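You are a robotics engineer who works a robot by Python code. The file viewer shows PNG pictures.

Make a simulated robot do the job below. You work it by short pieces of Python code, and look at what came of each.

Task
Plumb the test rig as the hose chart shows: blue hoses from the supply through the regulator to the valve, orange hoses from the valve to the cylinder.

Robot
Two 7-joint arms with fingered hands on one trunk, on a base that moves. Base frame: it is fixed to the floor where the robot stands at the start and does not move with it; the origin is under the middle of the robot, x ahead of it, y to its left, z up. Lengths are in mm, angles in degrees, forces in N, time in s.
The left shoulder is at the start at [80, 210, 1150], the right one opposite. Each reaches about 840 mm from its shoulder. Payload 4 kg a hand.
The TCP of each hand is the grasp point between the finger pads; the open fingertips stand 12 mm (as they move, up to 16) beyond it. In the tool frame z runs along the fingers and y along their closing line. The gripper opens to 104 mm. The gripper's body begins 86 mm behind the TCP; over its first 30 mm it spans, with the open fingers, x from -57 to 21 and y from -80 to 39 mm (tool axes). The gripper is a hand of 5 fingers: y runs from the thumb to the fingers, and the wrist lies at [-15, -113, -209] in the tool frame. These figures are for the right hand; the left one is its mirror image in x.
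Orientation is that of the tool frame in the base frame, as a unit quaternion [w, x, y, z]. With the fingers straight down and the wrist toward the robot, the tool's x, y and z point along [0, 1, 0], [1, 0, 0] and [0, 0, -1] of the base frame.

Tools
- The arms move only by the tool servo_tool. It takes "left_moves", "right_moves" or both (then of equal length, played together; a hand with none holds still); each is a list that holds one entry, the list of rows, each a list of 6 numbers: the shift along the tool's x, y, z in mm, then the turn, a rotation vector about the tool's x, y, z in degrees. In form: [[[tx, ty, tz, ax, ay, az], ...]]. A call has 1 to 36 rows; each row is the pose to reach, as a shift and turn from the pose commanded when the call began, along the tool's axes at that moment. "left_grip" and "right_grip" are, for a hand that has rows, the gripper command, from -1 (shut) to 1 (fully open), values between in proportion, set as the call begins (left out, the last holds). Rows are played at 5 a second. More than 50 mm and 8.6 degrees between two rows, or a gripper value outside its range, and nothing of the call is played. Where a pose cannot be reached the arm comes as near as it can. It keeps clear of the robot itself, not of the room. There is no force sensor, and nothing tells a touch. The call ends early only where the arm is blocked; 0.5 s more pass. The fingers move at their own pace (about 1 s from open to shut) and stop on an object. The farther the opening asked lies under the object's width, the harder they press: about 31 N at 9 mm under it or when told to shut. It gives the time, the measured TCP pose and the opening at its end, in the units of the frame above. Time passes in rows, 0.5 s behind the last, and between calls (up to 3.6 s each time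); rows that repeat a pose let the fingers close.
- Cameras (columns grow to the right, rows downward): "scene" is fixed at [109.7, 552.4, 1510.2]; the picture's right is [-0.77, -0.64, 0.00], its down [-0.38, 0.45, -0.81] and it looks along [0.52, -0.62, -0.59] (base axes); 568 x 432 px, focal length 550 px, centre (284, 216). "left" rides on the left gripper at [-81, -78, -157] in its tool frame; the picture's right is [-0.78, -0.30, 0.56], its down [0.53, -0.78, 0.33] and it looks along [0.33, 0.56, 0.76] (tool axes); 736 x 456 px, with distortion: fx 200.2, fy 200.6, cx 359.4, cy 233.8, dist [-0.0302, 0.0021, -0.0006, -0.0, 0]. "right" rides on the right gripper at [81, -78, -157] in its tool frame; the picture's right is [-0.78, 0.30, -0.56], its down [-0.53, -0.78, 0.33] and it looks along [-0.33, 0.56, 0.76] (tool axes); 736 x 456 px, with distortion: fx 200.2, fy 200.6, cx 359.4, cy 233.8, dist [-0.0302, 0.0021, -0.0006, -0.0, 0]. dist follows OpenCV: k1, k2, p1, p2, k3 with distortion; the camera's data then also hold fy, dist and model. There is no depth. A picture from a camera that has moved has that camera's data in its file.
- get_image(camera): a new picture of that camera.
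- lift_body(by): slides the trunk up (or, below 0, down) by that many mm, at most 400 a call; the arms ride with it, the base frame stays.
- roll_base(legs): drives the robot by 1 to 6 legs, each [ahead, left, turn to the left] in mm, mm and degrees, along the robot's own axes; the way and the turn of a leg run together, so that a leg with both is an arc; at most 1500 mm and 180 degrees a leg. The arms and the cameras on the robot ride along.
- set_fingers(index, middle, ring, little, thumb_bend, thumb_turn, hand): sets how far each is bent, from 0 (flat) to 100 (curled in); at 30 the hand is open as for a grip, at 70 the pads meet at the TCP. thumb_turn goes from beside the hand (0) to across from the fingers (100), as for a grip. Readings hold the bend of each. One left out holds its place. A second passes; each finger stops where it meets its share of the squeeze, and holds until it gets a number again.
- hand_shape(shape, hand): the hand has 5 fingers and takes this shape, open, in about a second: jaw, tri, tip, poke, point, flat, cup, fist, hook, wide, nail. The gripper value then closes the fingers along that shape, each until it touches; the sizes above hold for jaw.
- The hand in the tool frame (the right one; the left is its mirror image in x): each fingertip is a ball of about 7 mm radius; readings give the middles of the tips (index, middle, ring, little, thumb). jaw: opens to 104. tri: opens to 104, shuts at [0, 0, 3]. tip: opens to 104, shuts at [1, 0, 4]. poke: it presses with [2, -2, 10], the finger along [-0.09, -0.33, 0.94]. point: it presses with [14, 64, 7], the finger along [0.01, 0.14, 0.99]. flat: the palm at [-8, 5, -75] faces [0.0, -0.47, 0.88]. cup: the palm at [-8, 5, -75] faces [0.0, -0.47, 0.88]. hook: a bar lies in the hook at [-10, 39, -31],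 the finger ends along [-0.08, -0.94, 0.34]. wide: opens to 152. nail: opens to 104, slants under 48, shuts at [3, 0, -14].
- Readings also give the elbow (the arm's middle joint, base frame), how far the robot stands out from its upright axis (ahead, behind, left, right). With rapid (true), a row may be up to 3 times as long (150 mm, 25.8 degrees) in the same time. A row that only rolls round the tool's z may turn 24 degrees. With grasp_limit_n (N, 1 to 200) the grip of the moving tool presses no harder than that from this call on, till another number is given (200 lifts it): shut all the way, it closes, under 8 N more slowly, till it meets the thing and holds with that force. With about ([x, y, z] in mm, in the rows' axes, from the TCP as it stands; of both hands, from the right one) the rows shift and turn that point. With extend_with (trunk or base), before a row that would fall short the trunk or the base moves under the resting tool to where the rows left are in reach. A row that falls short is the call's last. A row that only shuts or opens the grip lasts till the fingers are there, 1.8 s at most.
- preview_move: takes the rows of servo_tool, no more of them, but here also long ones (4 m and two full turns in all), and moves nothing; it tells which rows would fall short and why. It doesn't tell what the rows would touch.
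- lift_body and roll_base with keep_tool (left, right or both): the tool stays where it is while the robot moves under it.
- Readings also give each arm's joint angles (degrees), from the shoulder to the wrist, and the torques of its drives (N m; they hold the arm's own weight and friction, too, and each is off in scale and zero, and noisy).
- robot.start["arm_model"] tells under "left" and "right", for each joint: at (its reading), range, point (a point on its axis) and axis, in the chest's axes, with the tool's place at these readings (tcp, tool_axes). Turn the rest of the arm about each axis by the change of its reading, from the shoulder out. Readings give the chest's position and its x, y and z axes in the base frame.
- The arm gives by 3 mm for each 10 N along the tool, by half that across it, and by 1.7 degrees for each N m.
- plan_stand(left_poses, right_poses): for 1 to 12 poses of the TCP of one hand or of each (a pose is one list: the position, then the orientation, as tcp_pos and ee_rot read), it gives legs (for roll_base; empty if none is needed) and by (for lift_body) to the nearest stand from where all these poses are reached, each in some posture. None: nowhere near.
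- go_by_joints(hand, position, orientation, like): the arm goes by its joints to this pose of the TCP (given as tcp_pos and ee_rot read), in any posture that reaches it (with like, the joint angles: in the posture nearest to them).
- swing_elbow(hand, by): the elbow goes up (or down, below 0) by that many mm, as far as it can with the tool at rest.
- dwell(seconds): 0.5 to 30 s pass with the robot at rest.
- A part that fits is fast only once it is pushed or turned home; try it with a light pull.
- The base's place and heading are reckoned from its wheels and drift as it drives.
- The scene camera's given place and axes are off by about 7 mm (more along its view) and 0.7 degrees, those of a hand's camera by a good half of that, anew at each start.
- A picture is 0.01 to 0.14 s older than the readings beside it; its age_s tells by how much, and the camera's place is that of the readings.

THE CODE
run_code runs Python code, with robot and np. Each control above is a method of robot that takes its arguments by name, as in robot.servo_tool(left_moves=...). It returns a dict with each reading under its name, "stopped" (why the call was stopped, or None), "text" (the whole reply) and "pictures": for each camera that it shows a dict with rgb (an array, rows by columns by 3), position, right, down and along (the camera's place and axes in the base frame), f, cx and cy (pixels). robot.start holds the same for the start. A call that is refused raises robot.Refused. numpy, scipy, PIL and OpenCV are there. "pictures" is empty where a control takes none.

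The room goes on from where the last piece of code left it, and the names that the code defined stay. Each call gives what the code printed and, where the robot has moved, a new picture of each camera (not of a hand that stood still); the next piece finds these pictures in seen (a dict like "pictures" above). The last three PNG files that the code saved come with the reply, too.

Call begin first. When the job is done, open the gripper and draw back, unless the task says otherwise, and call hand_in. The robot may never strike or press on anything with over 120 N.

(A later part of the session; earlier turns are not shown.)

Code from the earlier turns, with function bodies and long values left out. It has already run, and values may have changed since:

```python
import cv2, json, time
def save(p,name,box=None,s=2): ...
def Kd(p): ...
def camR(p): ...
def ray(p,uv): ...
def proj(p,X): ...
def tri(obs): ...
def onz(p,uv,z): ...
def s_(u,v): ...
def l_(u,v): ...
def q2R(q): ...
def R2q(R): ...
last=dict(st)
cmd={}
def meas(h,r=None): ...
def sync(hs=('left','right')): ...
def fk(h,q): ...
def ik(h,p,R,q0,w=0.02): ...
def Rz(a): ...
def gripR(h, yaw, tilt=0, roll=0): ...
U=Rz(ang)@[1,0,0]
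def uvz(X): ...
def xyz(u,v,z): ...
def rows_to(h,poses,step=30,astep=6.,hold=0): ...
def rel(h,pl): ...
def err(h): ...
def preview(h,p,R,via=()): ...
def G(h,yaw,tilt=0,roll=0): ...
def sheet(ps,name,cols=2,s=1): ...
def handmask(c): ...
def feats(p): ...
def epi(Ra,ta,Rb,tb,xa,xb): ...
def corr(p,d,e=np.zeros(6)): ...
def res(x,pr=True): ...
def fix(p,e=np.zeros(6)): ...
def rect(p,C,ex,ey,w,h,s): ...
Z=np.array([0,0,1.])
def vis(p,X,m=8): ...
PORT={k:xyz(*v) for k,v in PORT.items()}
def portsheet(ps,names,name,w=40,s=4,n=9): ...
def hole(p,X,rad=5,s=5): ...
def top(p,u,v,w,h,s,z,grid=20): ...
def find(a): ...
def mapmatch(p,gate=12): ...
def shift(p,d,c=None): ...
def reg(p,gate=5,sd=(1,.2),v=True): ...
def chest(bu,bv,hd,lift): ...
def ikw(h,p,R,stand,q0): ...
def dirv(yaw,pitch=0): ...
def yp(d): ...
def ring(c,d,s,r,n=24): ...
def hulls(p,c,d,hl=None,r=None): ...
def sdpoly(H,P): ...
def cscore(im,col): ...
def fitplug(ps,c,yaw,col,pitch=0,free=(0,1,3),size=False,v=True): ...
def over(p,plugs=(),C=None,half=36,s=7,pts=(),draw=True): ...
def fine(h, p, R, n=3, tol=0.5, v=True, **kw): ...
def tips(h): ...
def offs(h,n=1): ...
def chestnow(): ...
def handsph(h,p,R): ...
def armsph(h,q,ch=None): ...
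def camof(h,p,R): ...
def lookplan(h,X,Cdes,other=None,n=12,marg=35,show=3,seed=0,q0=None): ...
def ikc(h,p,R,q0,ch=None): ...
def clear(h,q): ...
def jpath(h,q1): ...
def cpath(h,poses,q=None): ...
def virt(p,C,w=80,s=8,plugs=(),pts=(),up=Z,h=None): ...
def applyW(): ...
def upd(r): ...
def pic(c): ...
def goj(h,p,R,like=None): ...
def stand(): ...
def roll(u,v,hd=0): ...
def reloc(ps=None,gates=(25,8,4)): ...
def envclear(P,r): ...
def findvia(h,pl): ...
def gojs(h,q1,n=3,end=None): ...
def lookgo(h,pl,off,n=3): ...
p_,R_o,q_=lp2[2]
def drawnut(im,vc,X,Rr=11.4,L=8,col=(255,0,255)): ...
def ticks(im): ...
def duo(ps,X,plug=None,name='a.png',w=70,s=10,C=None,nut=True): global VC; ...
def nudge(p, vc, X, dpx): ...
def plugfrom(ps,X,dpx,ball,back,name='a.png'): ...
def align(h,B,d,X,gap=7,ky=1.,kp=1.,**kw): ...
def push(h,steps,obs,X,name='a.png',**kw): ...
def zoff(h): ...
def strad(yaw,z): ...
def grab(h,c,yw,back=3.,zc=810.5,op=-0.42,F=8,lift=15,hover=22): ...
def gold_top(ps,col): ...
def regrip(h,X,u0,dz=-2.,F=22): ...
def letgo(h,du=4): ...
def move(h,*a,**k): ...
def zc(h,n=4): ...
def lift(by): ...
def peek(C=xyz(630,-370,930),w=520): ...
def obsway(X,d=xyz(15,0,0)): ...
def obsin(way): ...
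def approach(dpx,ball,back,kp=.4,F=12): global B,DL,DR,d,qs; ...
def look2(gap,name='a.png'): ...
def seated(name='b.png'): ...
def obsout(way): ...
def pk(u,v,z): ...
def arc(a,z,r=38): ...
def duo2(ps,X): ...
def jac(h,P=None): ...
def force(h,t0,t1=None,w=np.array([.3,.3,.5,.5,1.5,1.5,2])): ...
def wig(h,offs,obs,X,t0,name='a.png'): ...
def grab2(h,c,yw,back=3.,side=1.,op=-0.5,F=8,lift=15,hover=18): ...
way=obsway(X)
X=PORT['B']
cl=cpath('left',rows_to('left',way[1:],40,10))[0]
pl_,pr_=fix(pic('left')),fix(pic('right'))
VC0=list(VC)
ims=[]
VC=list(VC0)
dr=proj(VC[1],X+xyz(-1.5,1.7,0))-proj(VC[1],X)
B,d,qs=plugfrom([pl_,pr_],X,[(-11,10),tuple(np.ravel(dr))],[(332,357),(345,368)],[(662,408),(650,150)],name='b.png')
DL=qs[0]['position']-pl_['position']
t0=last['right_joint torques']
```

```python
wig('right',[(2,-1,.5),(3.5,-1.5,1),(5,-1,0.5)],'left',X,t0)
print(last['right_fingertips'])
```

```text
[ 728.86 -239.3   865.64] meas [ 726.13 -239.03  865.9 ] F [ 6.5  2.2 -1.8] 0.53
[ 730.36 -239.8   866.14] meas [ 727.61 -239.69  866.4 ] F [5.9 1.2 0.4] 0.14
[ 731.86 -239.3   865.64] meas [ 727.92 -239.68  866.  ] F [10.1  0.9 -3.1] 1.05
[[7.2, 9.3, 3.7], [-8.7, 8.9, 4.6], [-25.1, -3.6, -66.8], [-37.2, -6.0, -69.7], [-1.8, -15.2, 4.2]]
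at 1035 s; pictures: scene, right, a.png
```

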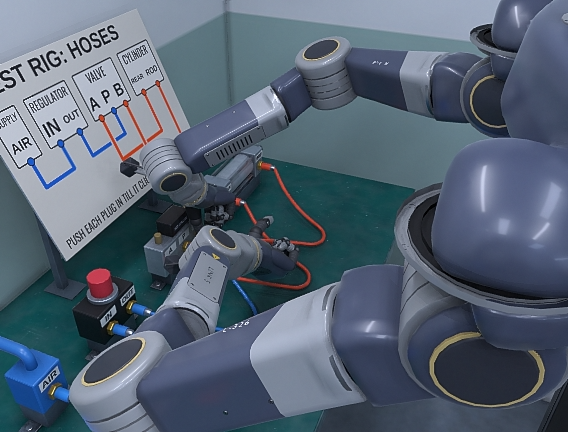

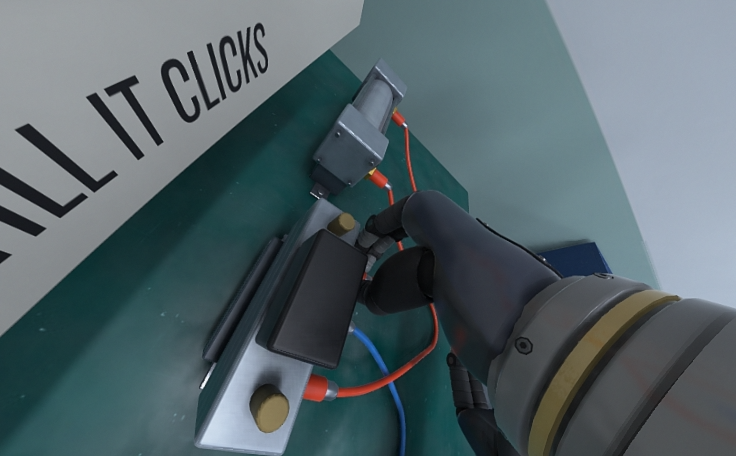

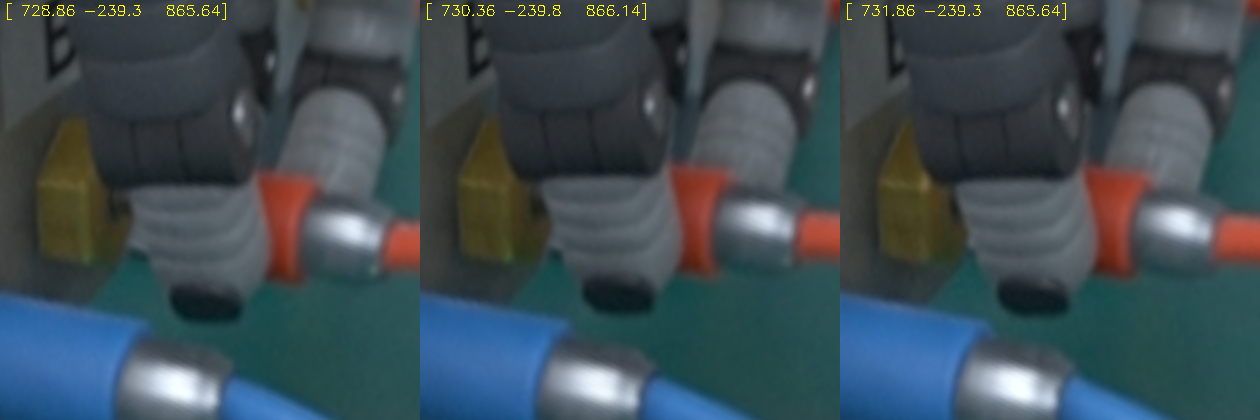

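```python
move('right',cmd['right'][0]-U*3.5,grip=-0.55,hold=4,quiet=True)
move('right',xyz(719,-241,862.5),G('right',-1),step=3,astep=2,hold=1)
pl_,pr_=fix(pic('left')),fix(pic('right')); duo([pl_,pr_],X,name='b.png')
t0=last['right_joint torques']
move('right',grip=-1,hold=6,grasp_limit_n=22)
print(last['right_fingertips'],force('right',t0))
wig('right',[(0,0,0),(4,0,0.5),(7,0,0),(9,1,-1),(11,-1,0),(12,0,-1)],'left',X,t0)
print(last['right_fingertips'])
```

```text
right at [ 719.14 -240.06  862.2 ] err [ 0.14  0.94 -0.3 ] [-0.02  0.11 -0.04] open 23.3 q [20, 78, -110, 63, 63, -96, 140]
right at [ 719.65 -240.11  862.7 ] err [0.65 0.89 0.2 ] [-0.02  0.11 -0.04] open 7.0 q [21, 78, -109, 63, 63, -96, 140]
[[8.6, 9.6, 3.9], [-13.2, 8.8, 3.3], [-25.2, -6.2, -65.1], [-36.9, -5.7, -70.5], [-0.9, -14.3, 2.5]] (array([-1.2, -0.8, -1.7]), array([ 0.55, -0.09,  0.  ,  0.43, -0.03,  0.01,  0.05]))
[ 719.  -241.   862.5] meas [ 719.61 -241.25  862.2 ] F [0.8 1.8 0.5] -0.61
[ 723. -241.  863.] meas [ 719.66 -242.83  862.9 ] F [ 7.7  2.6 -0.1] 0.7
[ 726.  -241.   862.5] meas [ 720.85 -240.26  860.6 ] F [11.8  3.9 -2.1] 1.71
[ 728.  -240.   861.5] meas [ 722.16 -241.81  860.7 ] F [14.4  4.3 -2.3] 2.19
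[ 730.  -242.   862.5] meas [ 722.06 -241.46  862.1 ] F [15.6  2.8 -0.3] 2.07
[ 731.  -241.   861.5] meas [ 722.59 -241.41  861.7 ] F [17.2  2.7 -2.6] 2.48
[[11.1, 8.0, 4.1], [-13.9, 9.5, 3.5], [-25.2, -4.4, -65.2], [-36.9, -5.7, -70.5], [-2.5, -12.9, 3.1]]
at 1045 s; pictures: scene, right, b.png, a.png
```

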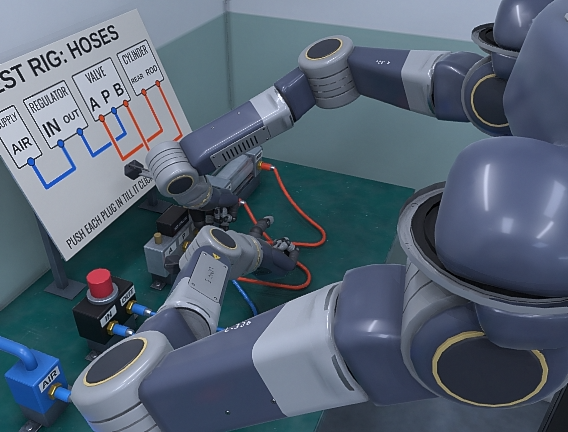

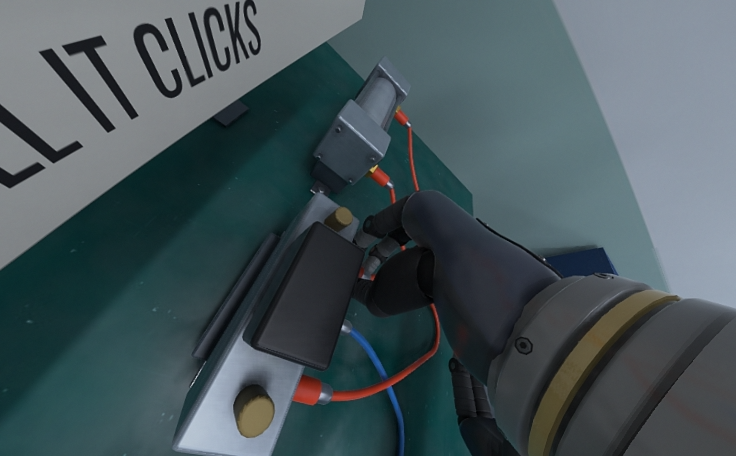

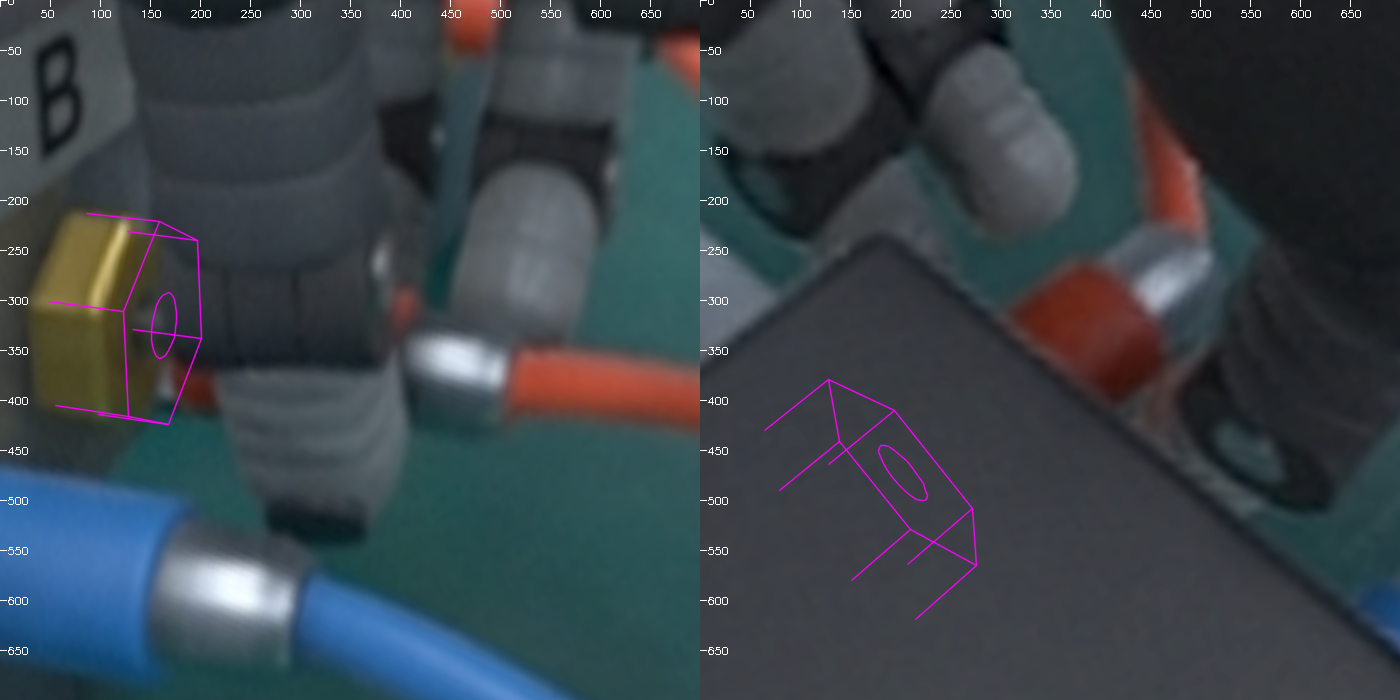

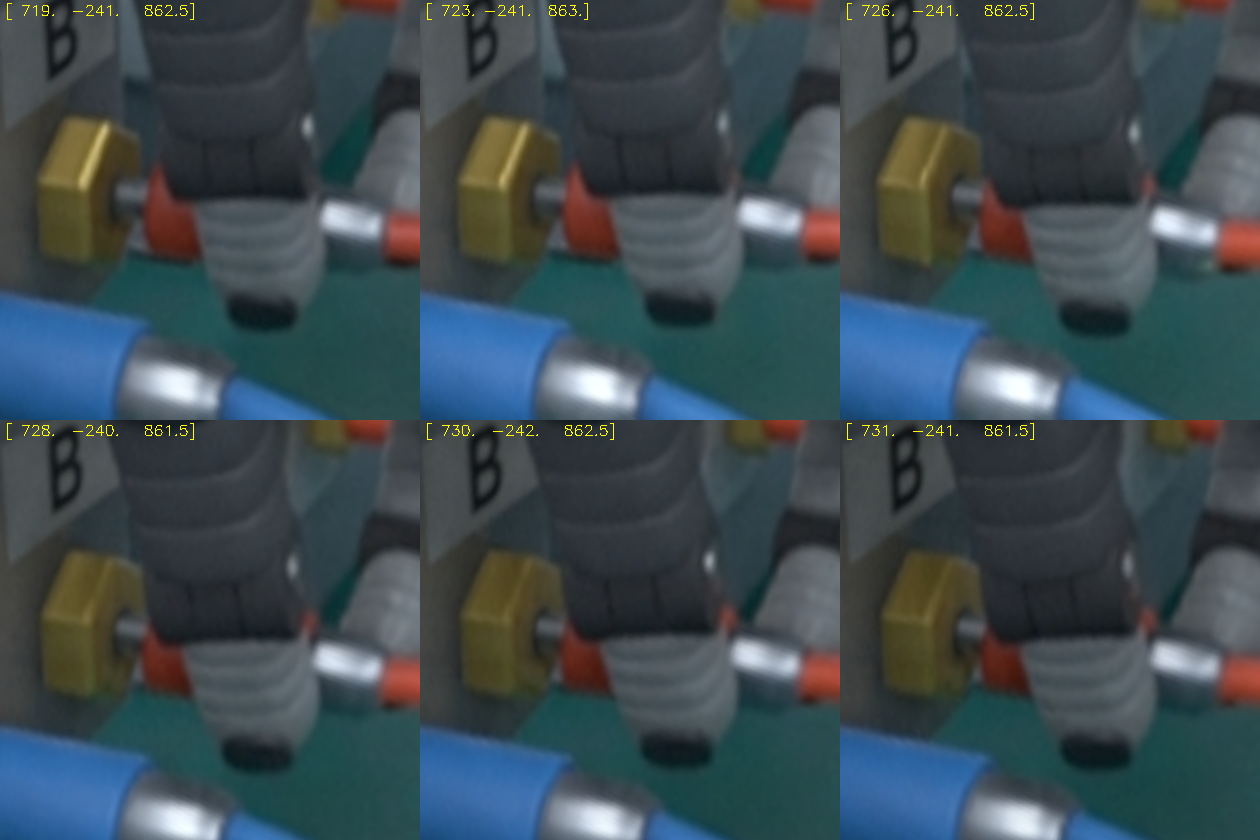

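```python
wig('right',[(0,-2.5,1),(0,-4,2),(1,-3,0),(1,-1.5,2.5),(2,-4,1),(2,-2,0)],'left',X,t0)
print(last['right_fingertips'])
```

```text
[ 731.  -243.5  862.5] meas [ 725.7  -242.56  862.3 ] F [17.5  0.6 -2.3] 2.19
[ 731.  -245.   863.5] meas [ 725.65 -243.07  862.7 ] F [15.1 -1.1  0.4] 1.34
[ 732.  -244.   861.5] meas [ 725.33 -242.03  861.5 ] F [18.2  0.6 -3.1] 2.38
[ 732.  -242.5  864. ] meas [ 723.71 -241.86  861.3 ] F [15.7  3.5  1.9] 2.01
[ 733.  -245.   862.5] meas [ 724.96 -243.28  861.8 ] F [17.9 -1.1 -3.4] 2.12
[ 733.  -243.   861.5] meas [ 725.23 -243.05  861.5 ] F [17.3  1.8 -2.9] 2.4
[[10.1, 8.1, 4.3], [-14.2, 9.1, 4.4], [-25.2, -4.4, -65.2], [-36.9, -5.7, -70.5], [-5.1, -13.1, 2.5]]
at 1049 s; pictures: scene, a.png
```

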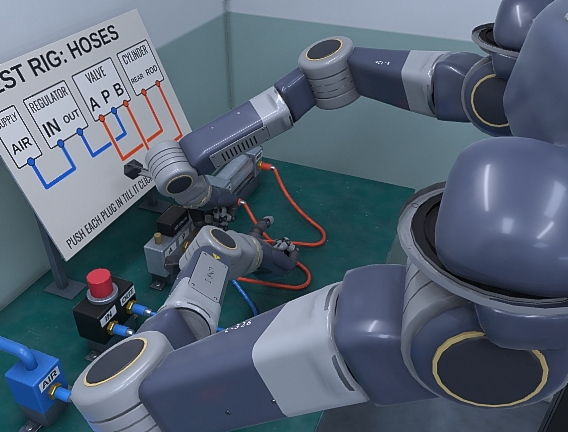

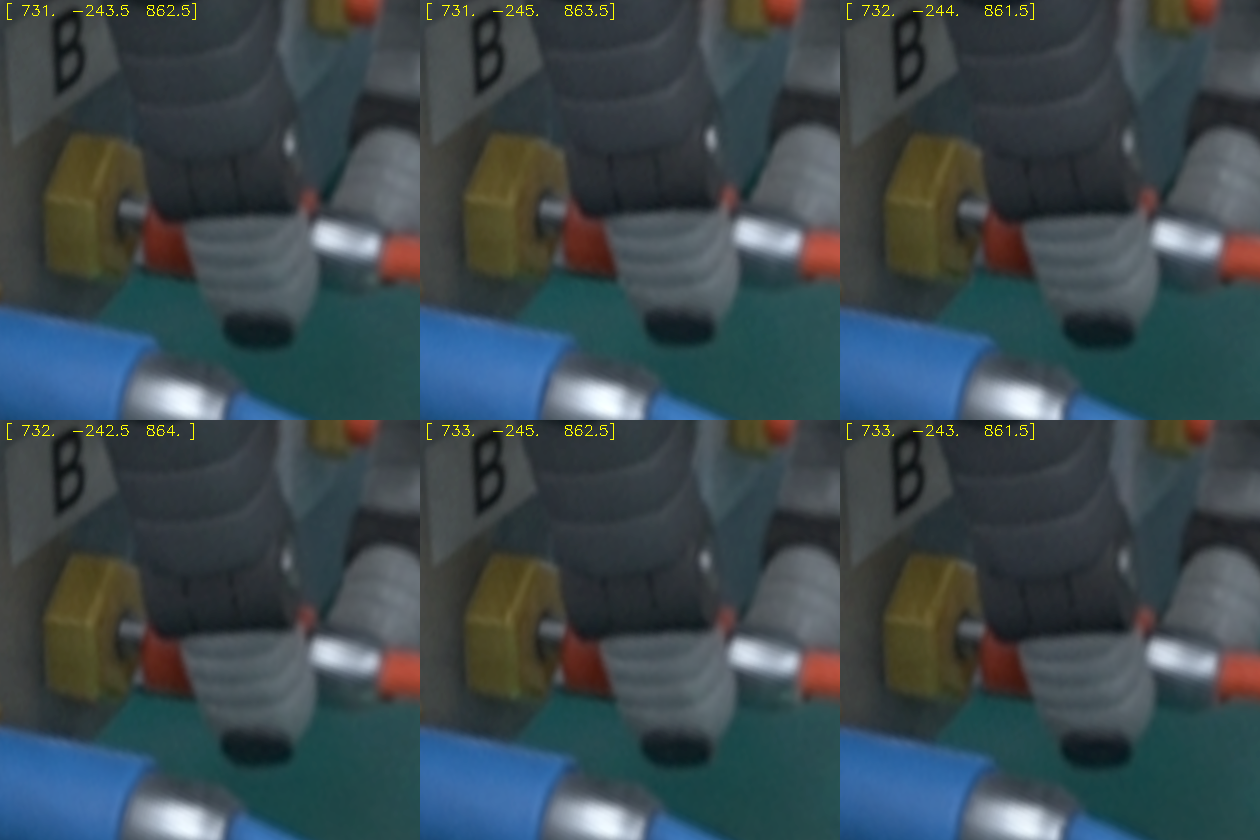

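```python
wig('right',[(1,-3.5,3),(1,-1,5),(1,2,3),(1,-4.5,0),(1,-2,-2.5),(1,-1,1.5)],'left',X,t0)
print(last['right_fingertips'])
```

```text
[ 734.  -246.5  864.5] meas [ 727.04 -241.92  862.3 ] F [17.4 -1.4  2.3] 1.58
[ 734.  -244.   866.5] meas [ 725.72 -242.15  863.3 ] F [16.4  0.4  2.4] 1.62
[ 734.  -241.   864.5] meas [ 726.36 -241.4   861.3 ] F [17.8  4.1  0.8] 2.57
[ 734.  -247.5  861.5] meas [ 727.81 -243.51  861.8 ] F [17.2 -3.6 -2.4] 1.55
[ 734. -245.  859.] meas [ 728.19 -243.62  861.3 ] F [18.2 -1.  -6. ] 2.33
[ 734. -244.  863.] meas [ 728.35 -243.46  861.7 ] F [18.9  1.9  0.5] 2.47
[[10.7, 8.2, 3.7], [-13.0, 9.0, 3.1], [-25.2, -4.4, -65.2], [-36.9, -5.7, -70.5], [-6.6, -13.7, 1.5]]
at 1055 s; pictures: scene, a.png
```

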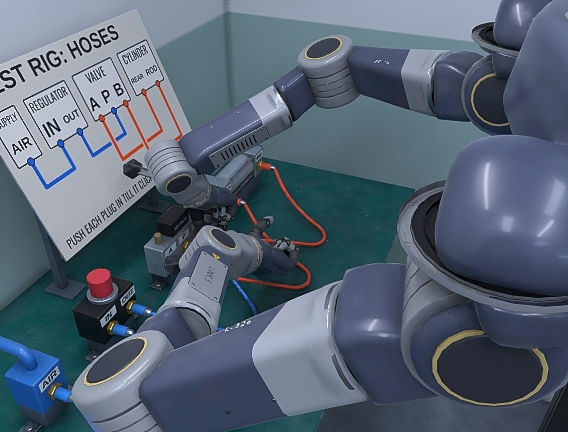

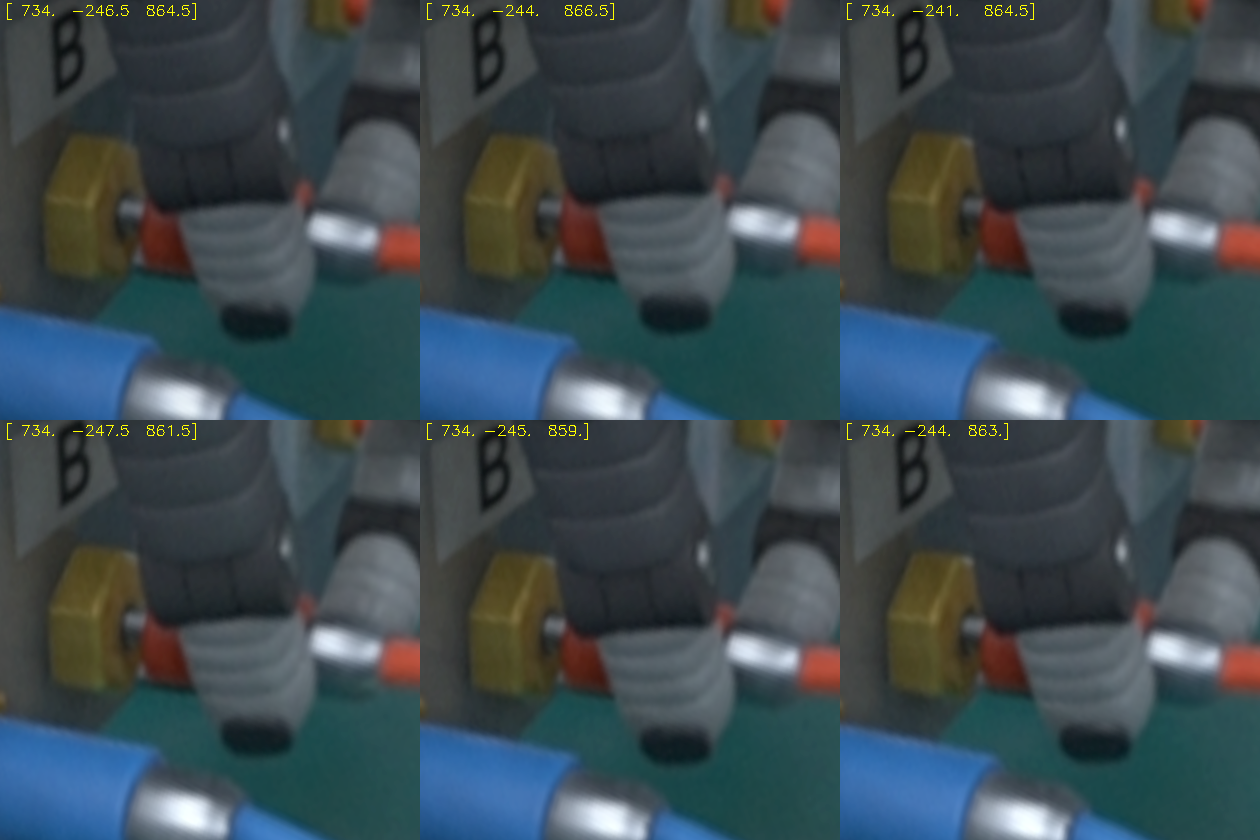

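```python
move('right',xyz(727,-242.5,862.5),step=3,hold=1,quiet=True)
move('right',cmd['right'][0]-U*1,grip=-0.55,hold=4,quiet=True)
move('right',xyz(717,-242.5,863),step=3,hold=1)
pl_,pr_=fix(pic('left')),fix(pic('right')); duo([pl_,pr_],X,name='b.png')
t0=last['right_joint torques']
move('right',grip=-1,hold=6,grasp_limit_n=24)
print(last['right_fingertips'],force('right',t0))
wig('right',[(0,0,0),(4,0,0.5),(7,0,0),(9,-1.5,1),(11,-1,-1),(12,0,1)],'left',X,t0)
print(last['right_fingertips'])
```

```text
right at [ 716.95 -243.16  862.3 ] err [-0.05 -0.66 -0.7 ] [ 0.13 -0.1   0.2 ] open 25.6 q [22, 78, -109, 64, 62, -96, 141]
right at [ 714.44 -243.86  862.6 ] err [-2.56 -1.36 -0.4 ] [-0.11 -0.02  0.32] open 0.0 q [22, 78, -109, 64, 62, -96, 141]
[[9.6, 4.6, 5.4], [-8.1, 3.4, 5.1], [-24.8, -6.1, -65.3], [-36.0, -5.7, -69.8], [0.2, -16.1, 3.7]] (array([3.9, 3.6, 1.1]), array([-0.64,  0.53, -0.22, -0.44,  0.05,  0.01, -0.09]))
[ 717.  -242.5  863. ] meas [ 714.54 -244.21  862.8 ] F [4.  4.  0.9] 0.37
[ 721.  -242.5  863.5] meas [ 716.26 -243.37  862.6 ] F [12.6  5.9 -0.5] 2.12
[ 724.  -242.5  863. ] meas [ 716.68 -244.75  862.9 ] F [16.5  5.1 -2.4] 2.79
[ 726. -244.  864.] meas [ 720.68 -244.28  862.5 ] F [12.9  3.3  0.7] 1.72
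[ 728.  -243.5  862. ] meas [ 721.07 -244.4   862.4 ] F [16.7  3.9 -2.1] 2.64
[ 729.  -242.5  864. ] meas [ 720.98 -244.69  863.8 ] F [19.8  5.6 -2.1] 3.39
[[9.6, 4.6, 5.4], [-8.1, 3.4, 5.1], [-25.5, -4.1, -66.2], [-37.1, -5.6, -70.4], [-2.8, -16.8, 3.4]]
at 1066 s; pictures: scene, right, b.png, a.png
```

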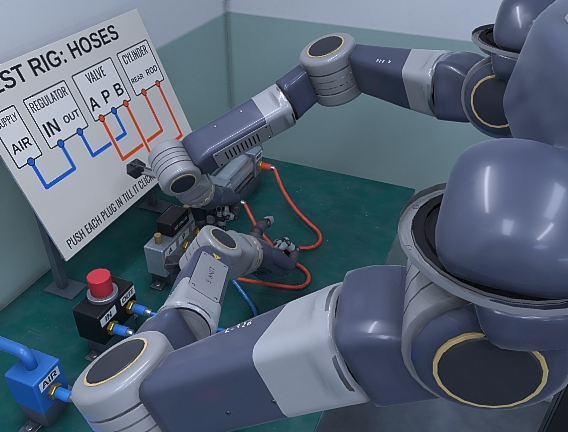

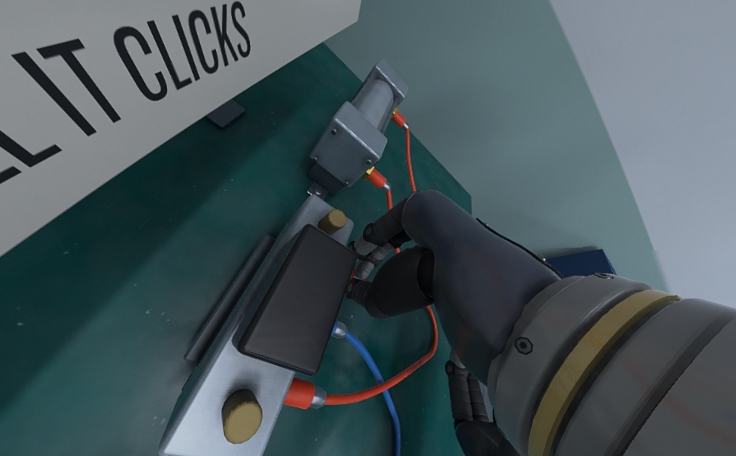

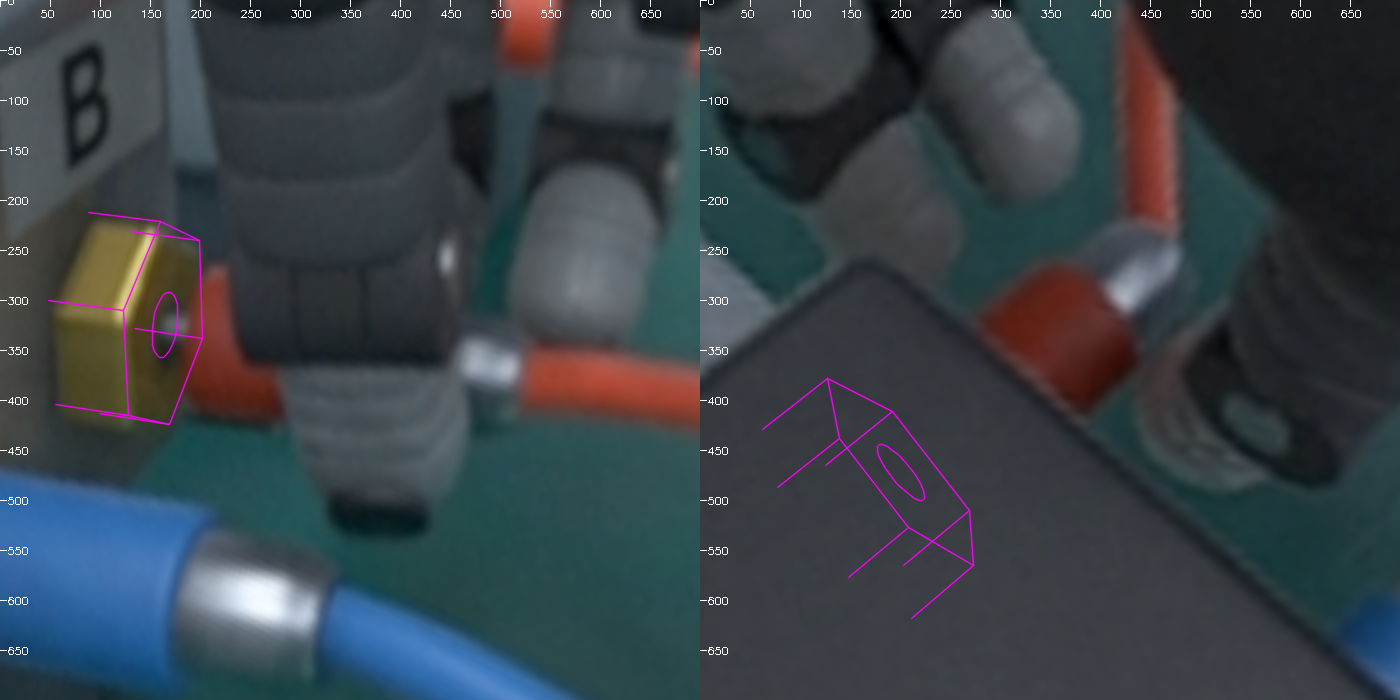

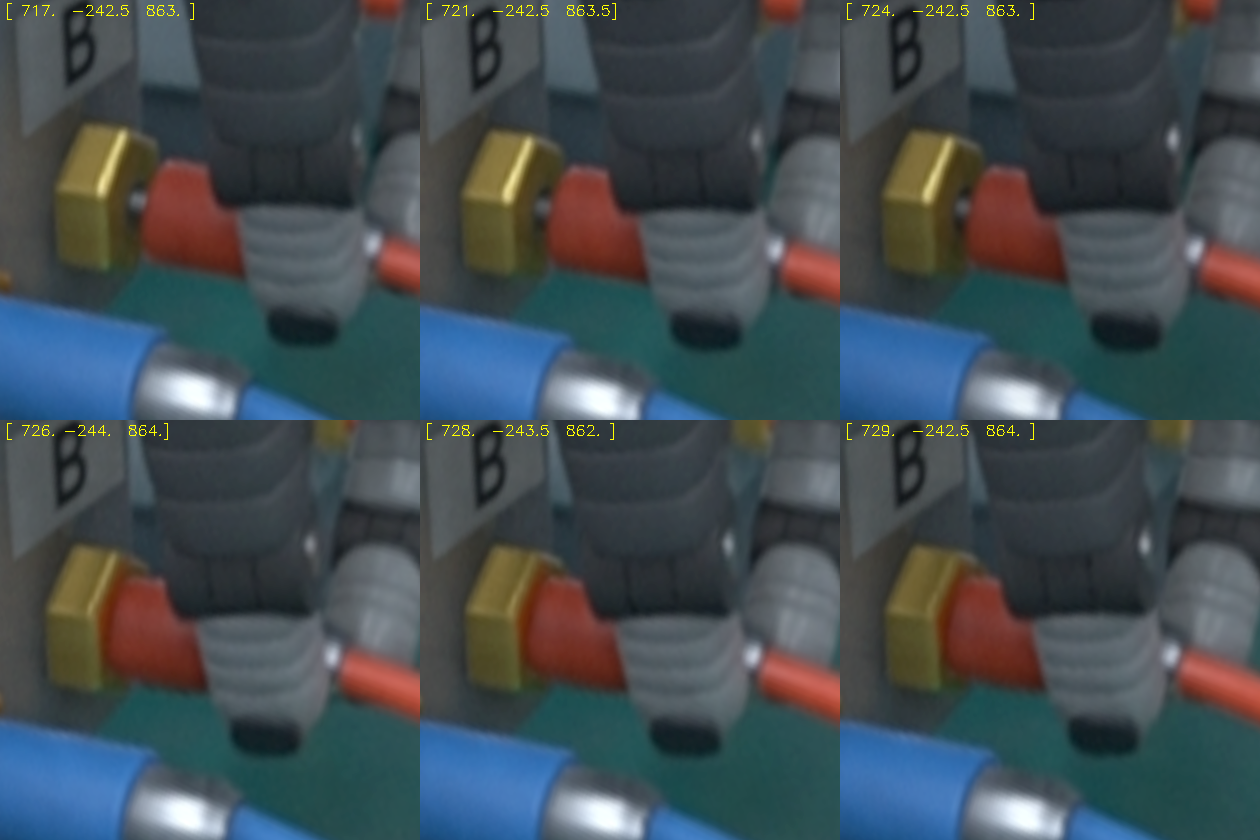

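```python
wig('right',[(-9,-1.5,-1),(-13,-1.5,-1),(-15,-1.5,-1)],'left',X,t0)
move('right',cmd['right'][0]+U*4,step=3,quiet=True)
move('right',grip=-0.55,hold=4,quiet=True)
move('right',cmd['right'][0]-U*24+Z*45,step=8,hold=1,via=[(cmd['right'][0]+Z*20-U*2,cmd['right'][1])])
ql=fix(pic('left'));ql['position']=ql['position']+DL;duo([ql,fix(pic('right'))],X,(X-U*12,0,0),'b.png')
```

```text
[ 720. -244.  863.] meas [ 719.84 -244.66  862.5 ] F [ 0.5  3.3 -0. ] -0.21
[ 716. -244.  863.] meas [ 718.94 -245.22  863.7 ] F [-5.4  2.7  0.6] -1.35
[ 714. -244.  863.] meas [ 718.84 -243.83  864.3 ] F [-8.2  1.7  1.2] -1.98
right at [ 693.1  -245.37  909.3 ] err [-0.9  -1.37  1.3 ] [ 0.02 -0.11  0.32] open 23.2 q [26, 83, -107, 75, 65, -101, 144]
at 1074 s; pictures: scene, right, a.png, b.png
```

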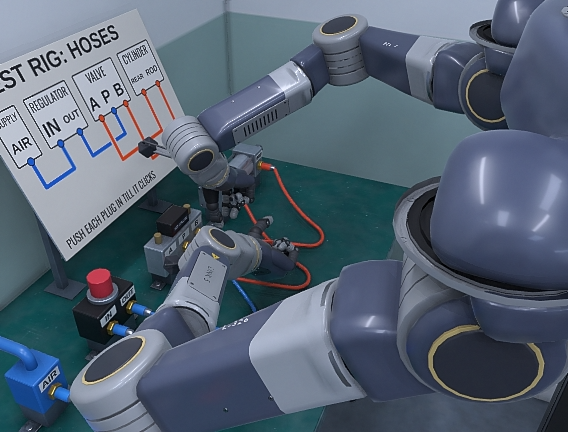

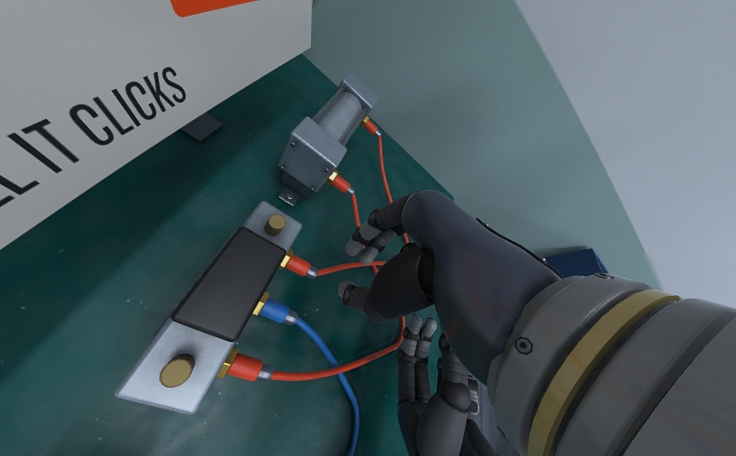

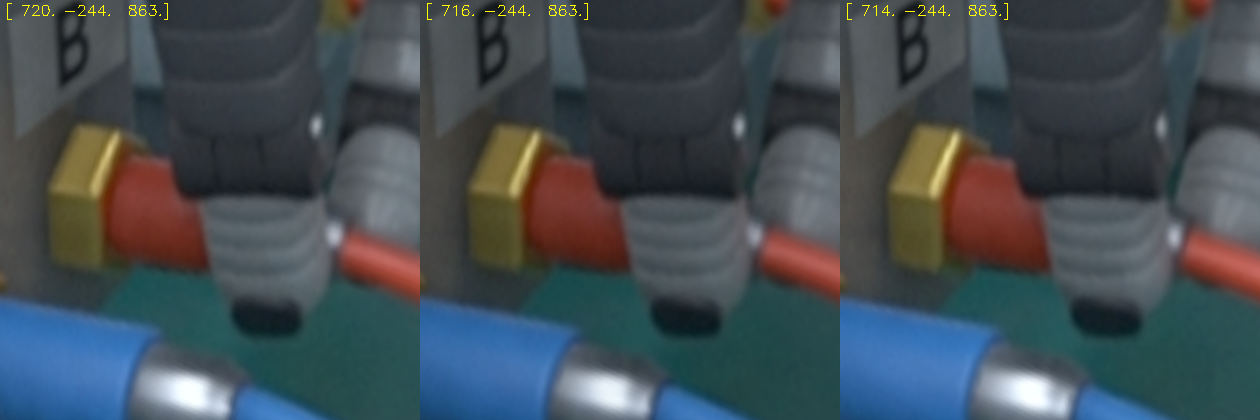

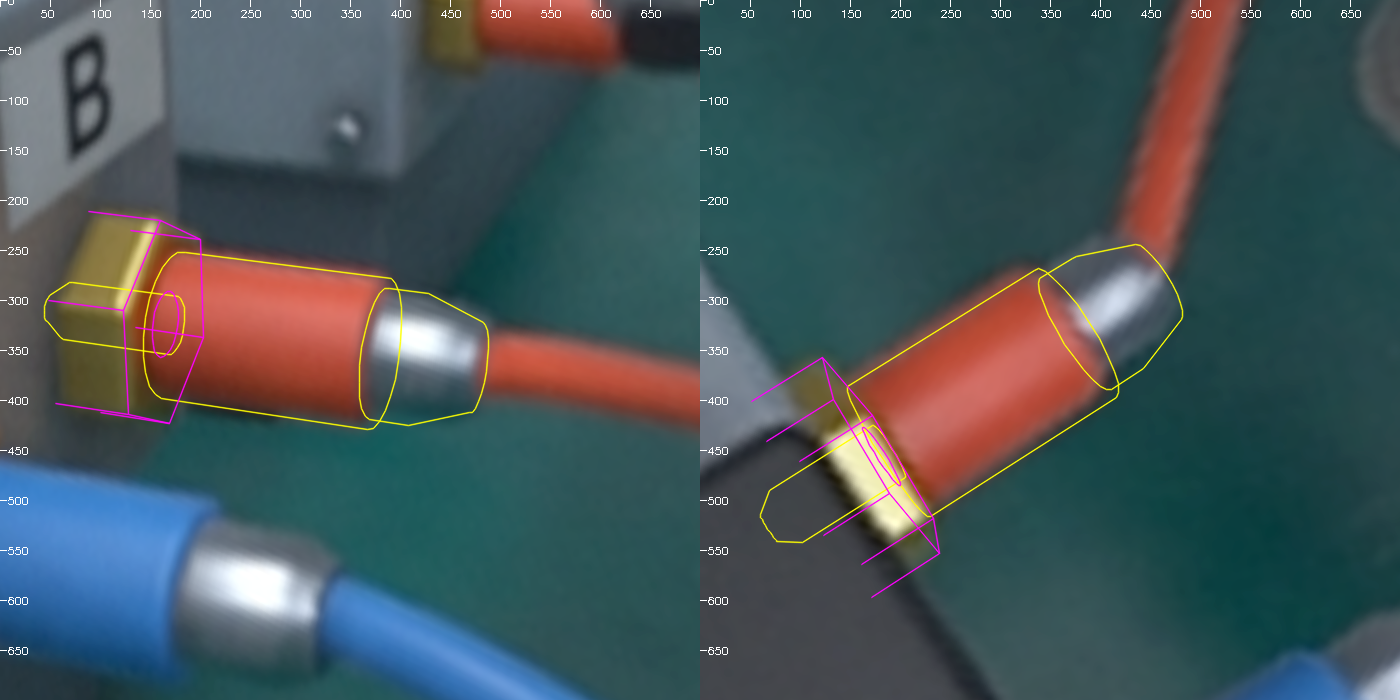

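```python
obsout(way)
move('left',xyz(520,330,1200),R_o,step=35,quiet=True)
ims={}
for vv,names in[(-520,['ROD','REAR']),(-270,['B','P','A']),(-70,['OUT','IN']),(40,['AIR'])]:
    ok=move('right',xyz(630,vv,935),G('right',5),step=25,hold=2,quiet=True)
    q=fix(pic('right'))
    for n in names:
        im=virt(q,PORT[n]-U*12,60,5.5,up=U);cv2.putText(im,n,(5,18),0,.6,(255,255,0));ims[n]=im
    if not ok:break
sheet([ims[n] for n in['AIR','IN','OUT','A','P','B','REAR','ROD'] if n in ims],'a.png',cols=4)
```

```text
at 1090 s; pictures: scene, right, left, a.png
```

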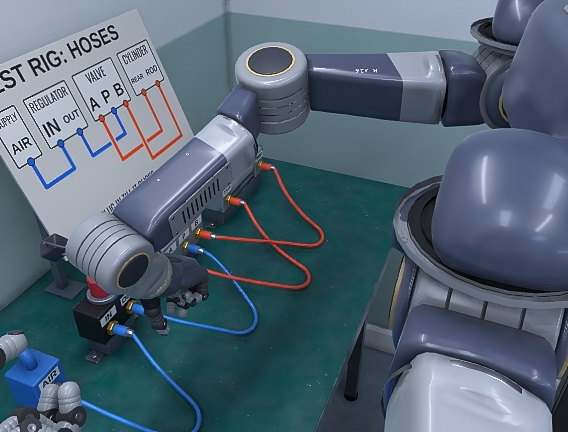

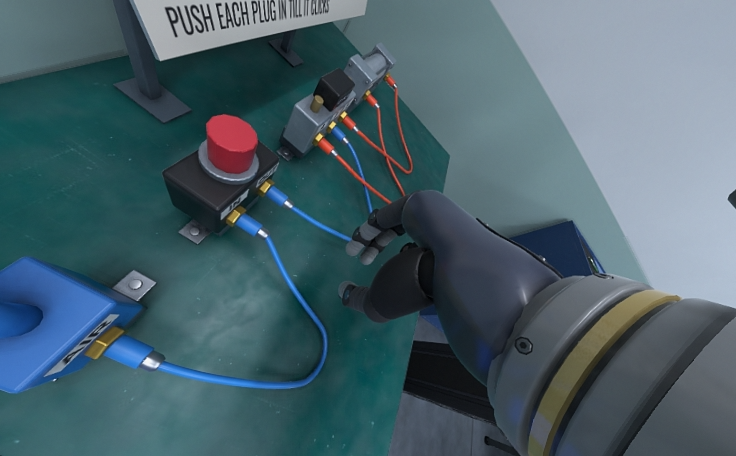

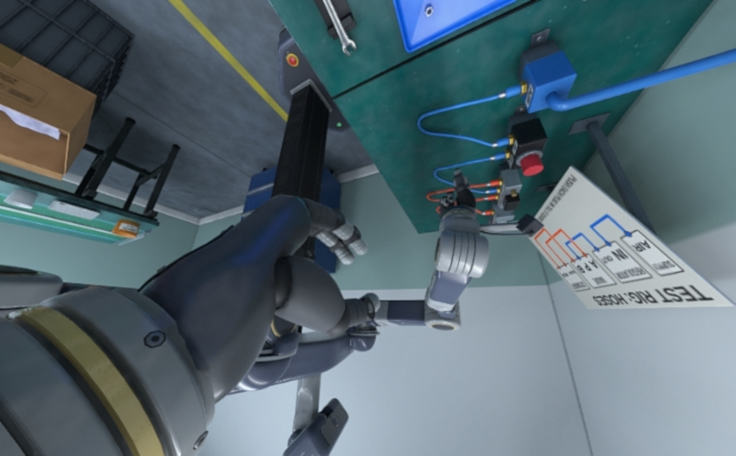

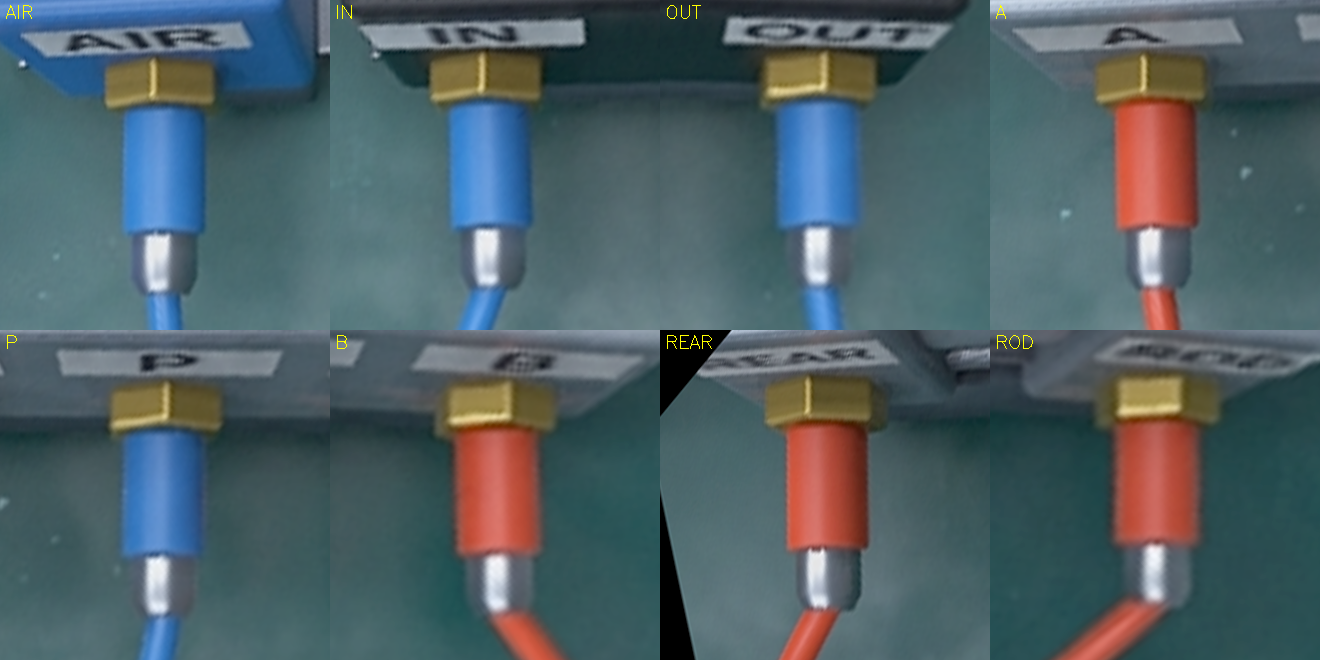

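```python
move('right',xyz(520,-330,1080),G('right',10),via=[(xyz(590,-60,1020),G('right',5))],step=30,hold=1)
move('right',grip=1,hold=6,grasp_limit_n=200)
move('left',grip=1,hold=6)
upd(robot.dwell(seconds=3))
sp=pic('scene');save(sp,'a.png',s=2.2)
save(virt(sp,xyz(860,-190,1000),520,2),'b.png',s=1)
print(clear('right',last['right_joint angles']),clear('left',last['left_joint angles']))
```

```text
SHORT right [ -5.    97.86 -24.5 ] [ 0.    0.   -1.96] []
right at [ 544.61 -235.89 1056.1 ] err [ 0.28 -0.81  0.6 ] [-0.14  0.09  0.61] open 96.1 q [39, 104, -94, 118, 87, -115, 157]
left at [ 519.37  330.2  1198.4 ] err [-0.63  0.2  -1.6 ] [ 0.11 -0.09 -0.16] open 103.3 q [88, 91, -80, 77, -31, 114, -65]
(np.float64(219.96724583307468), np.float64(382.2320897746307)) (np.float64(169.9796365089046), np.float64(382.2320897746307))
at 1105 s; pictures: scene, right, left, a.png, b.png
```

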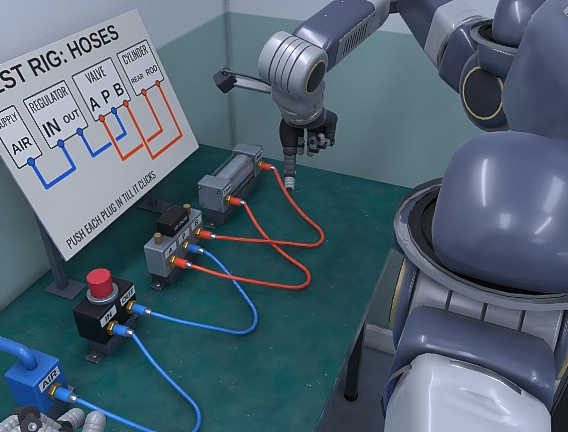

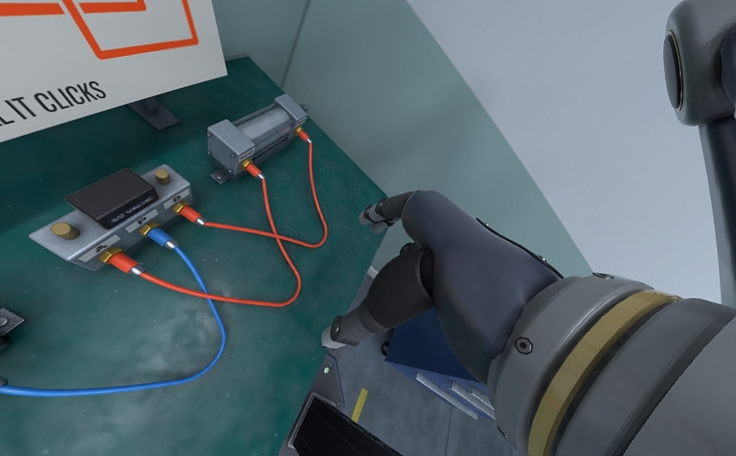

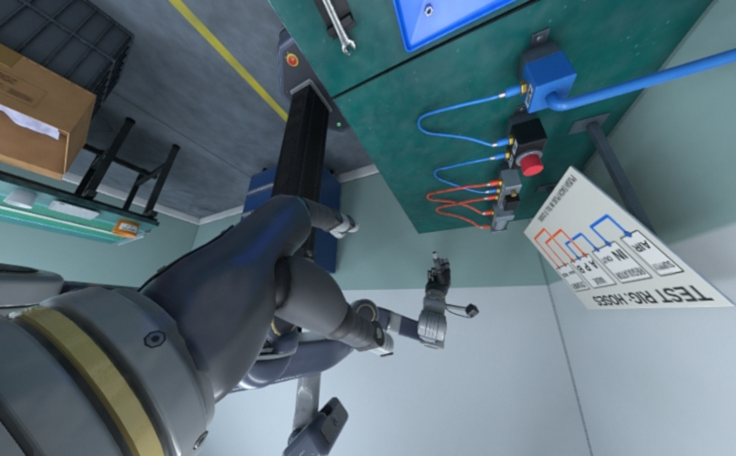

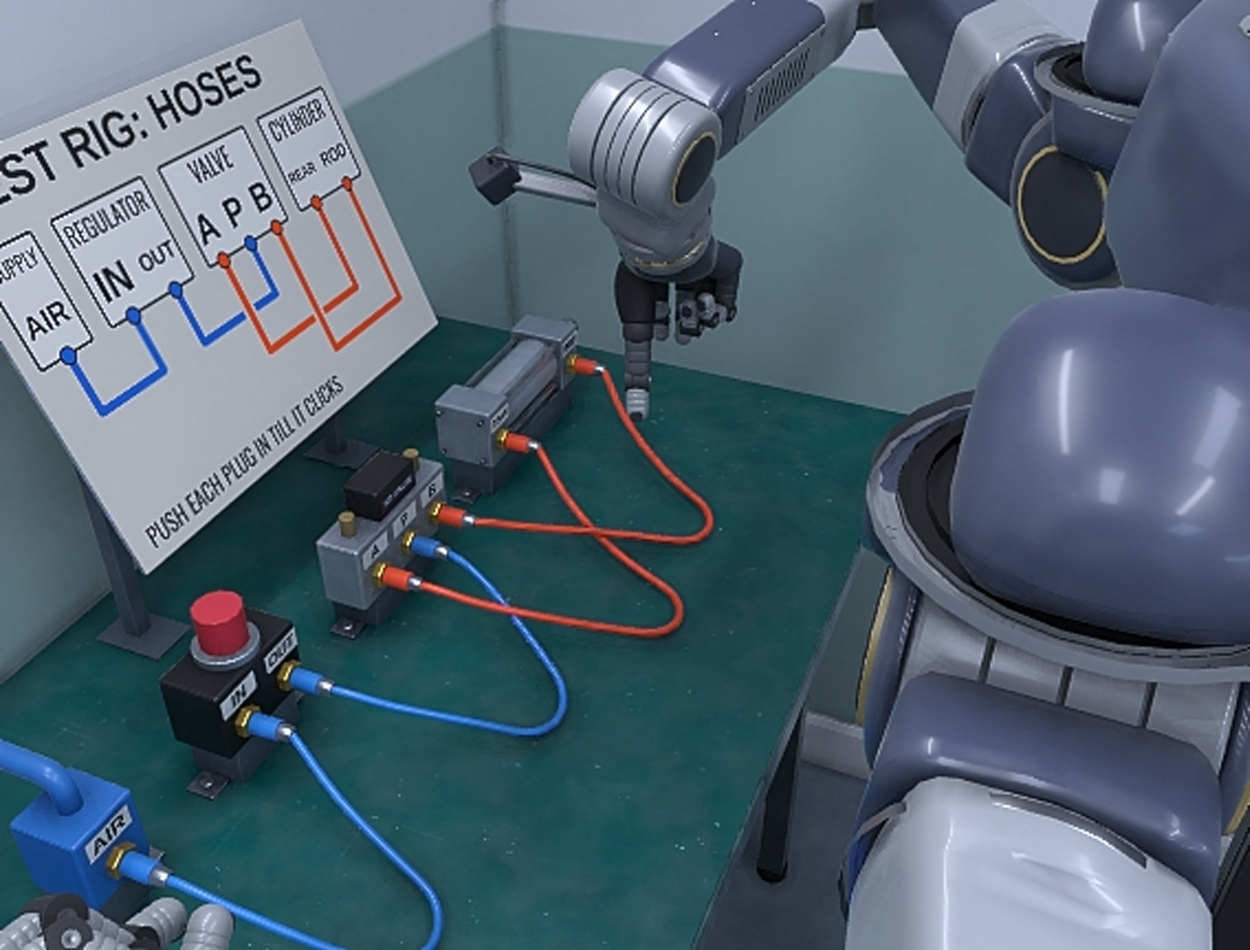

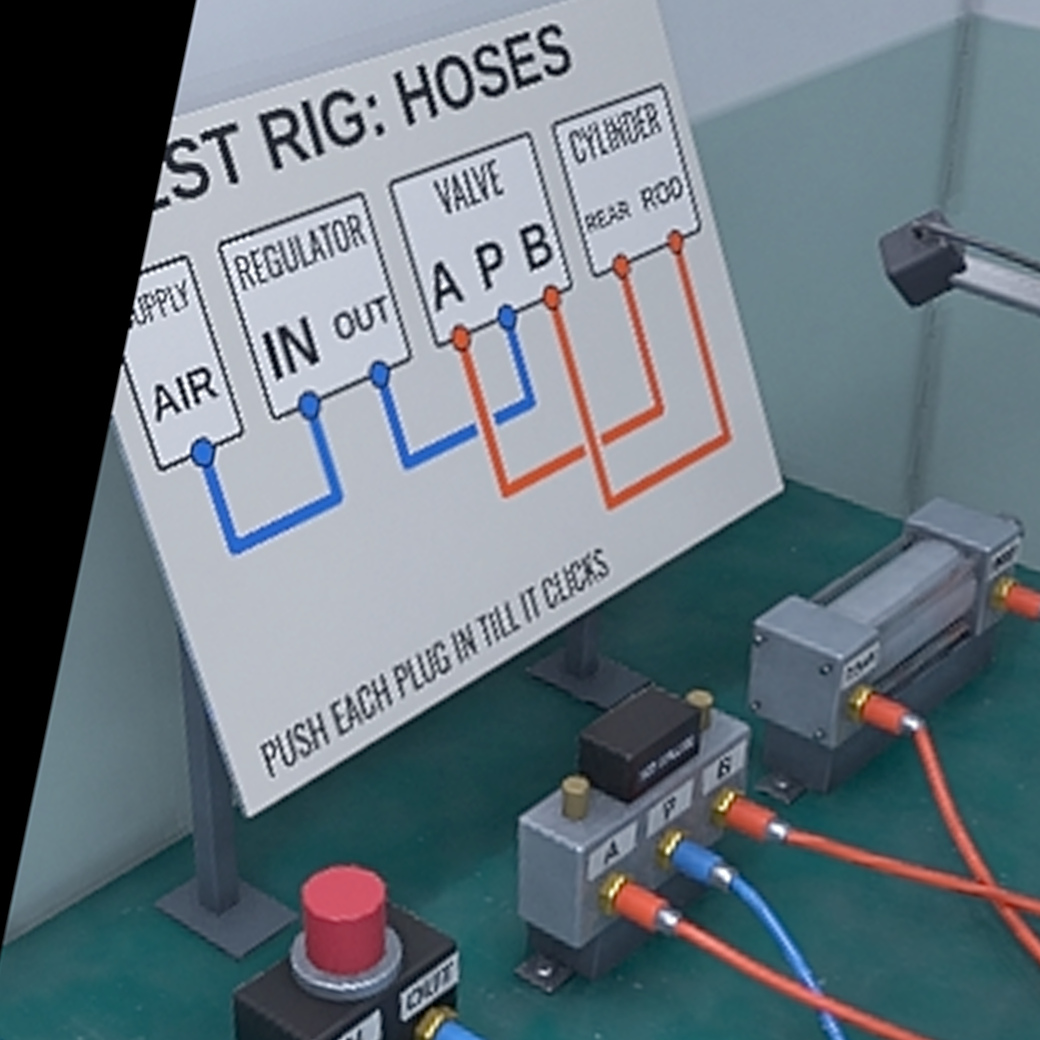

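Request:
hand_in()

```text
Handed in.
```

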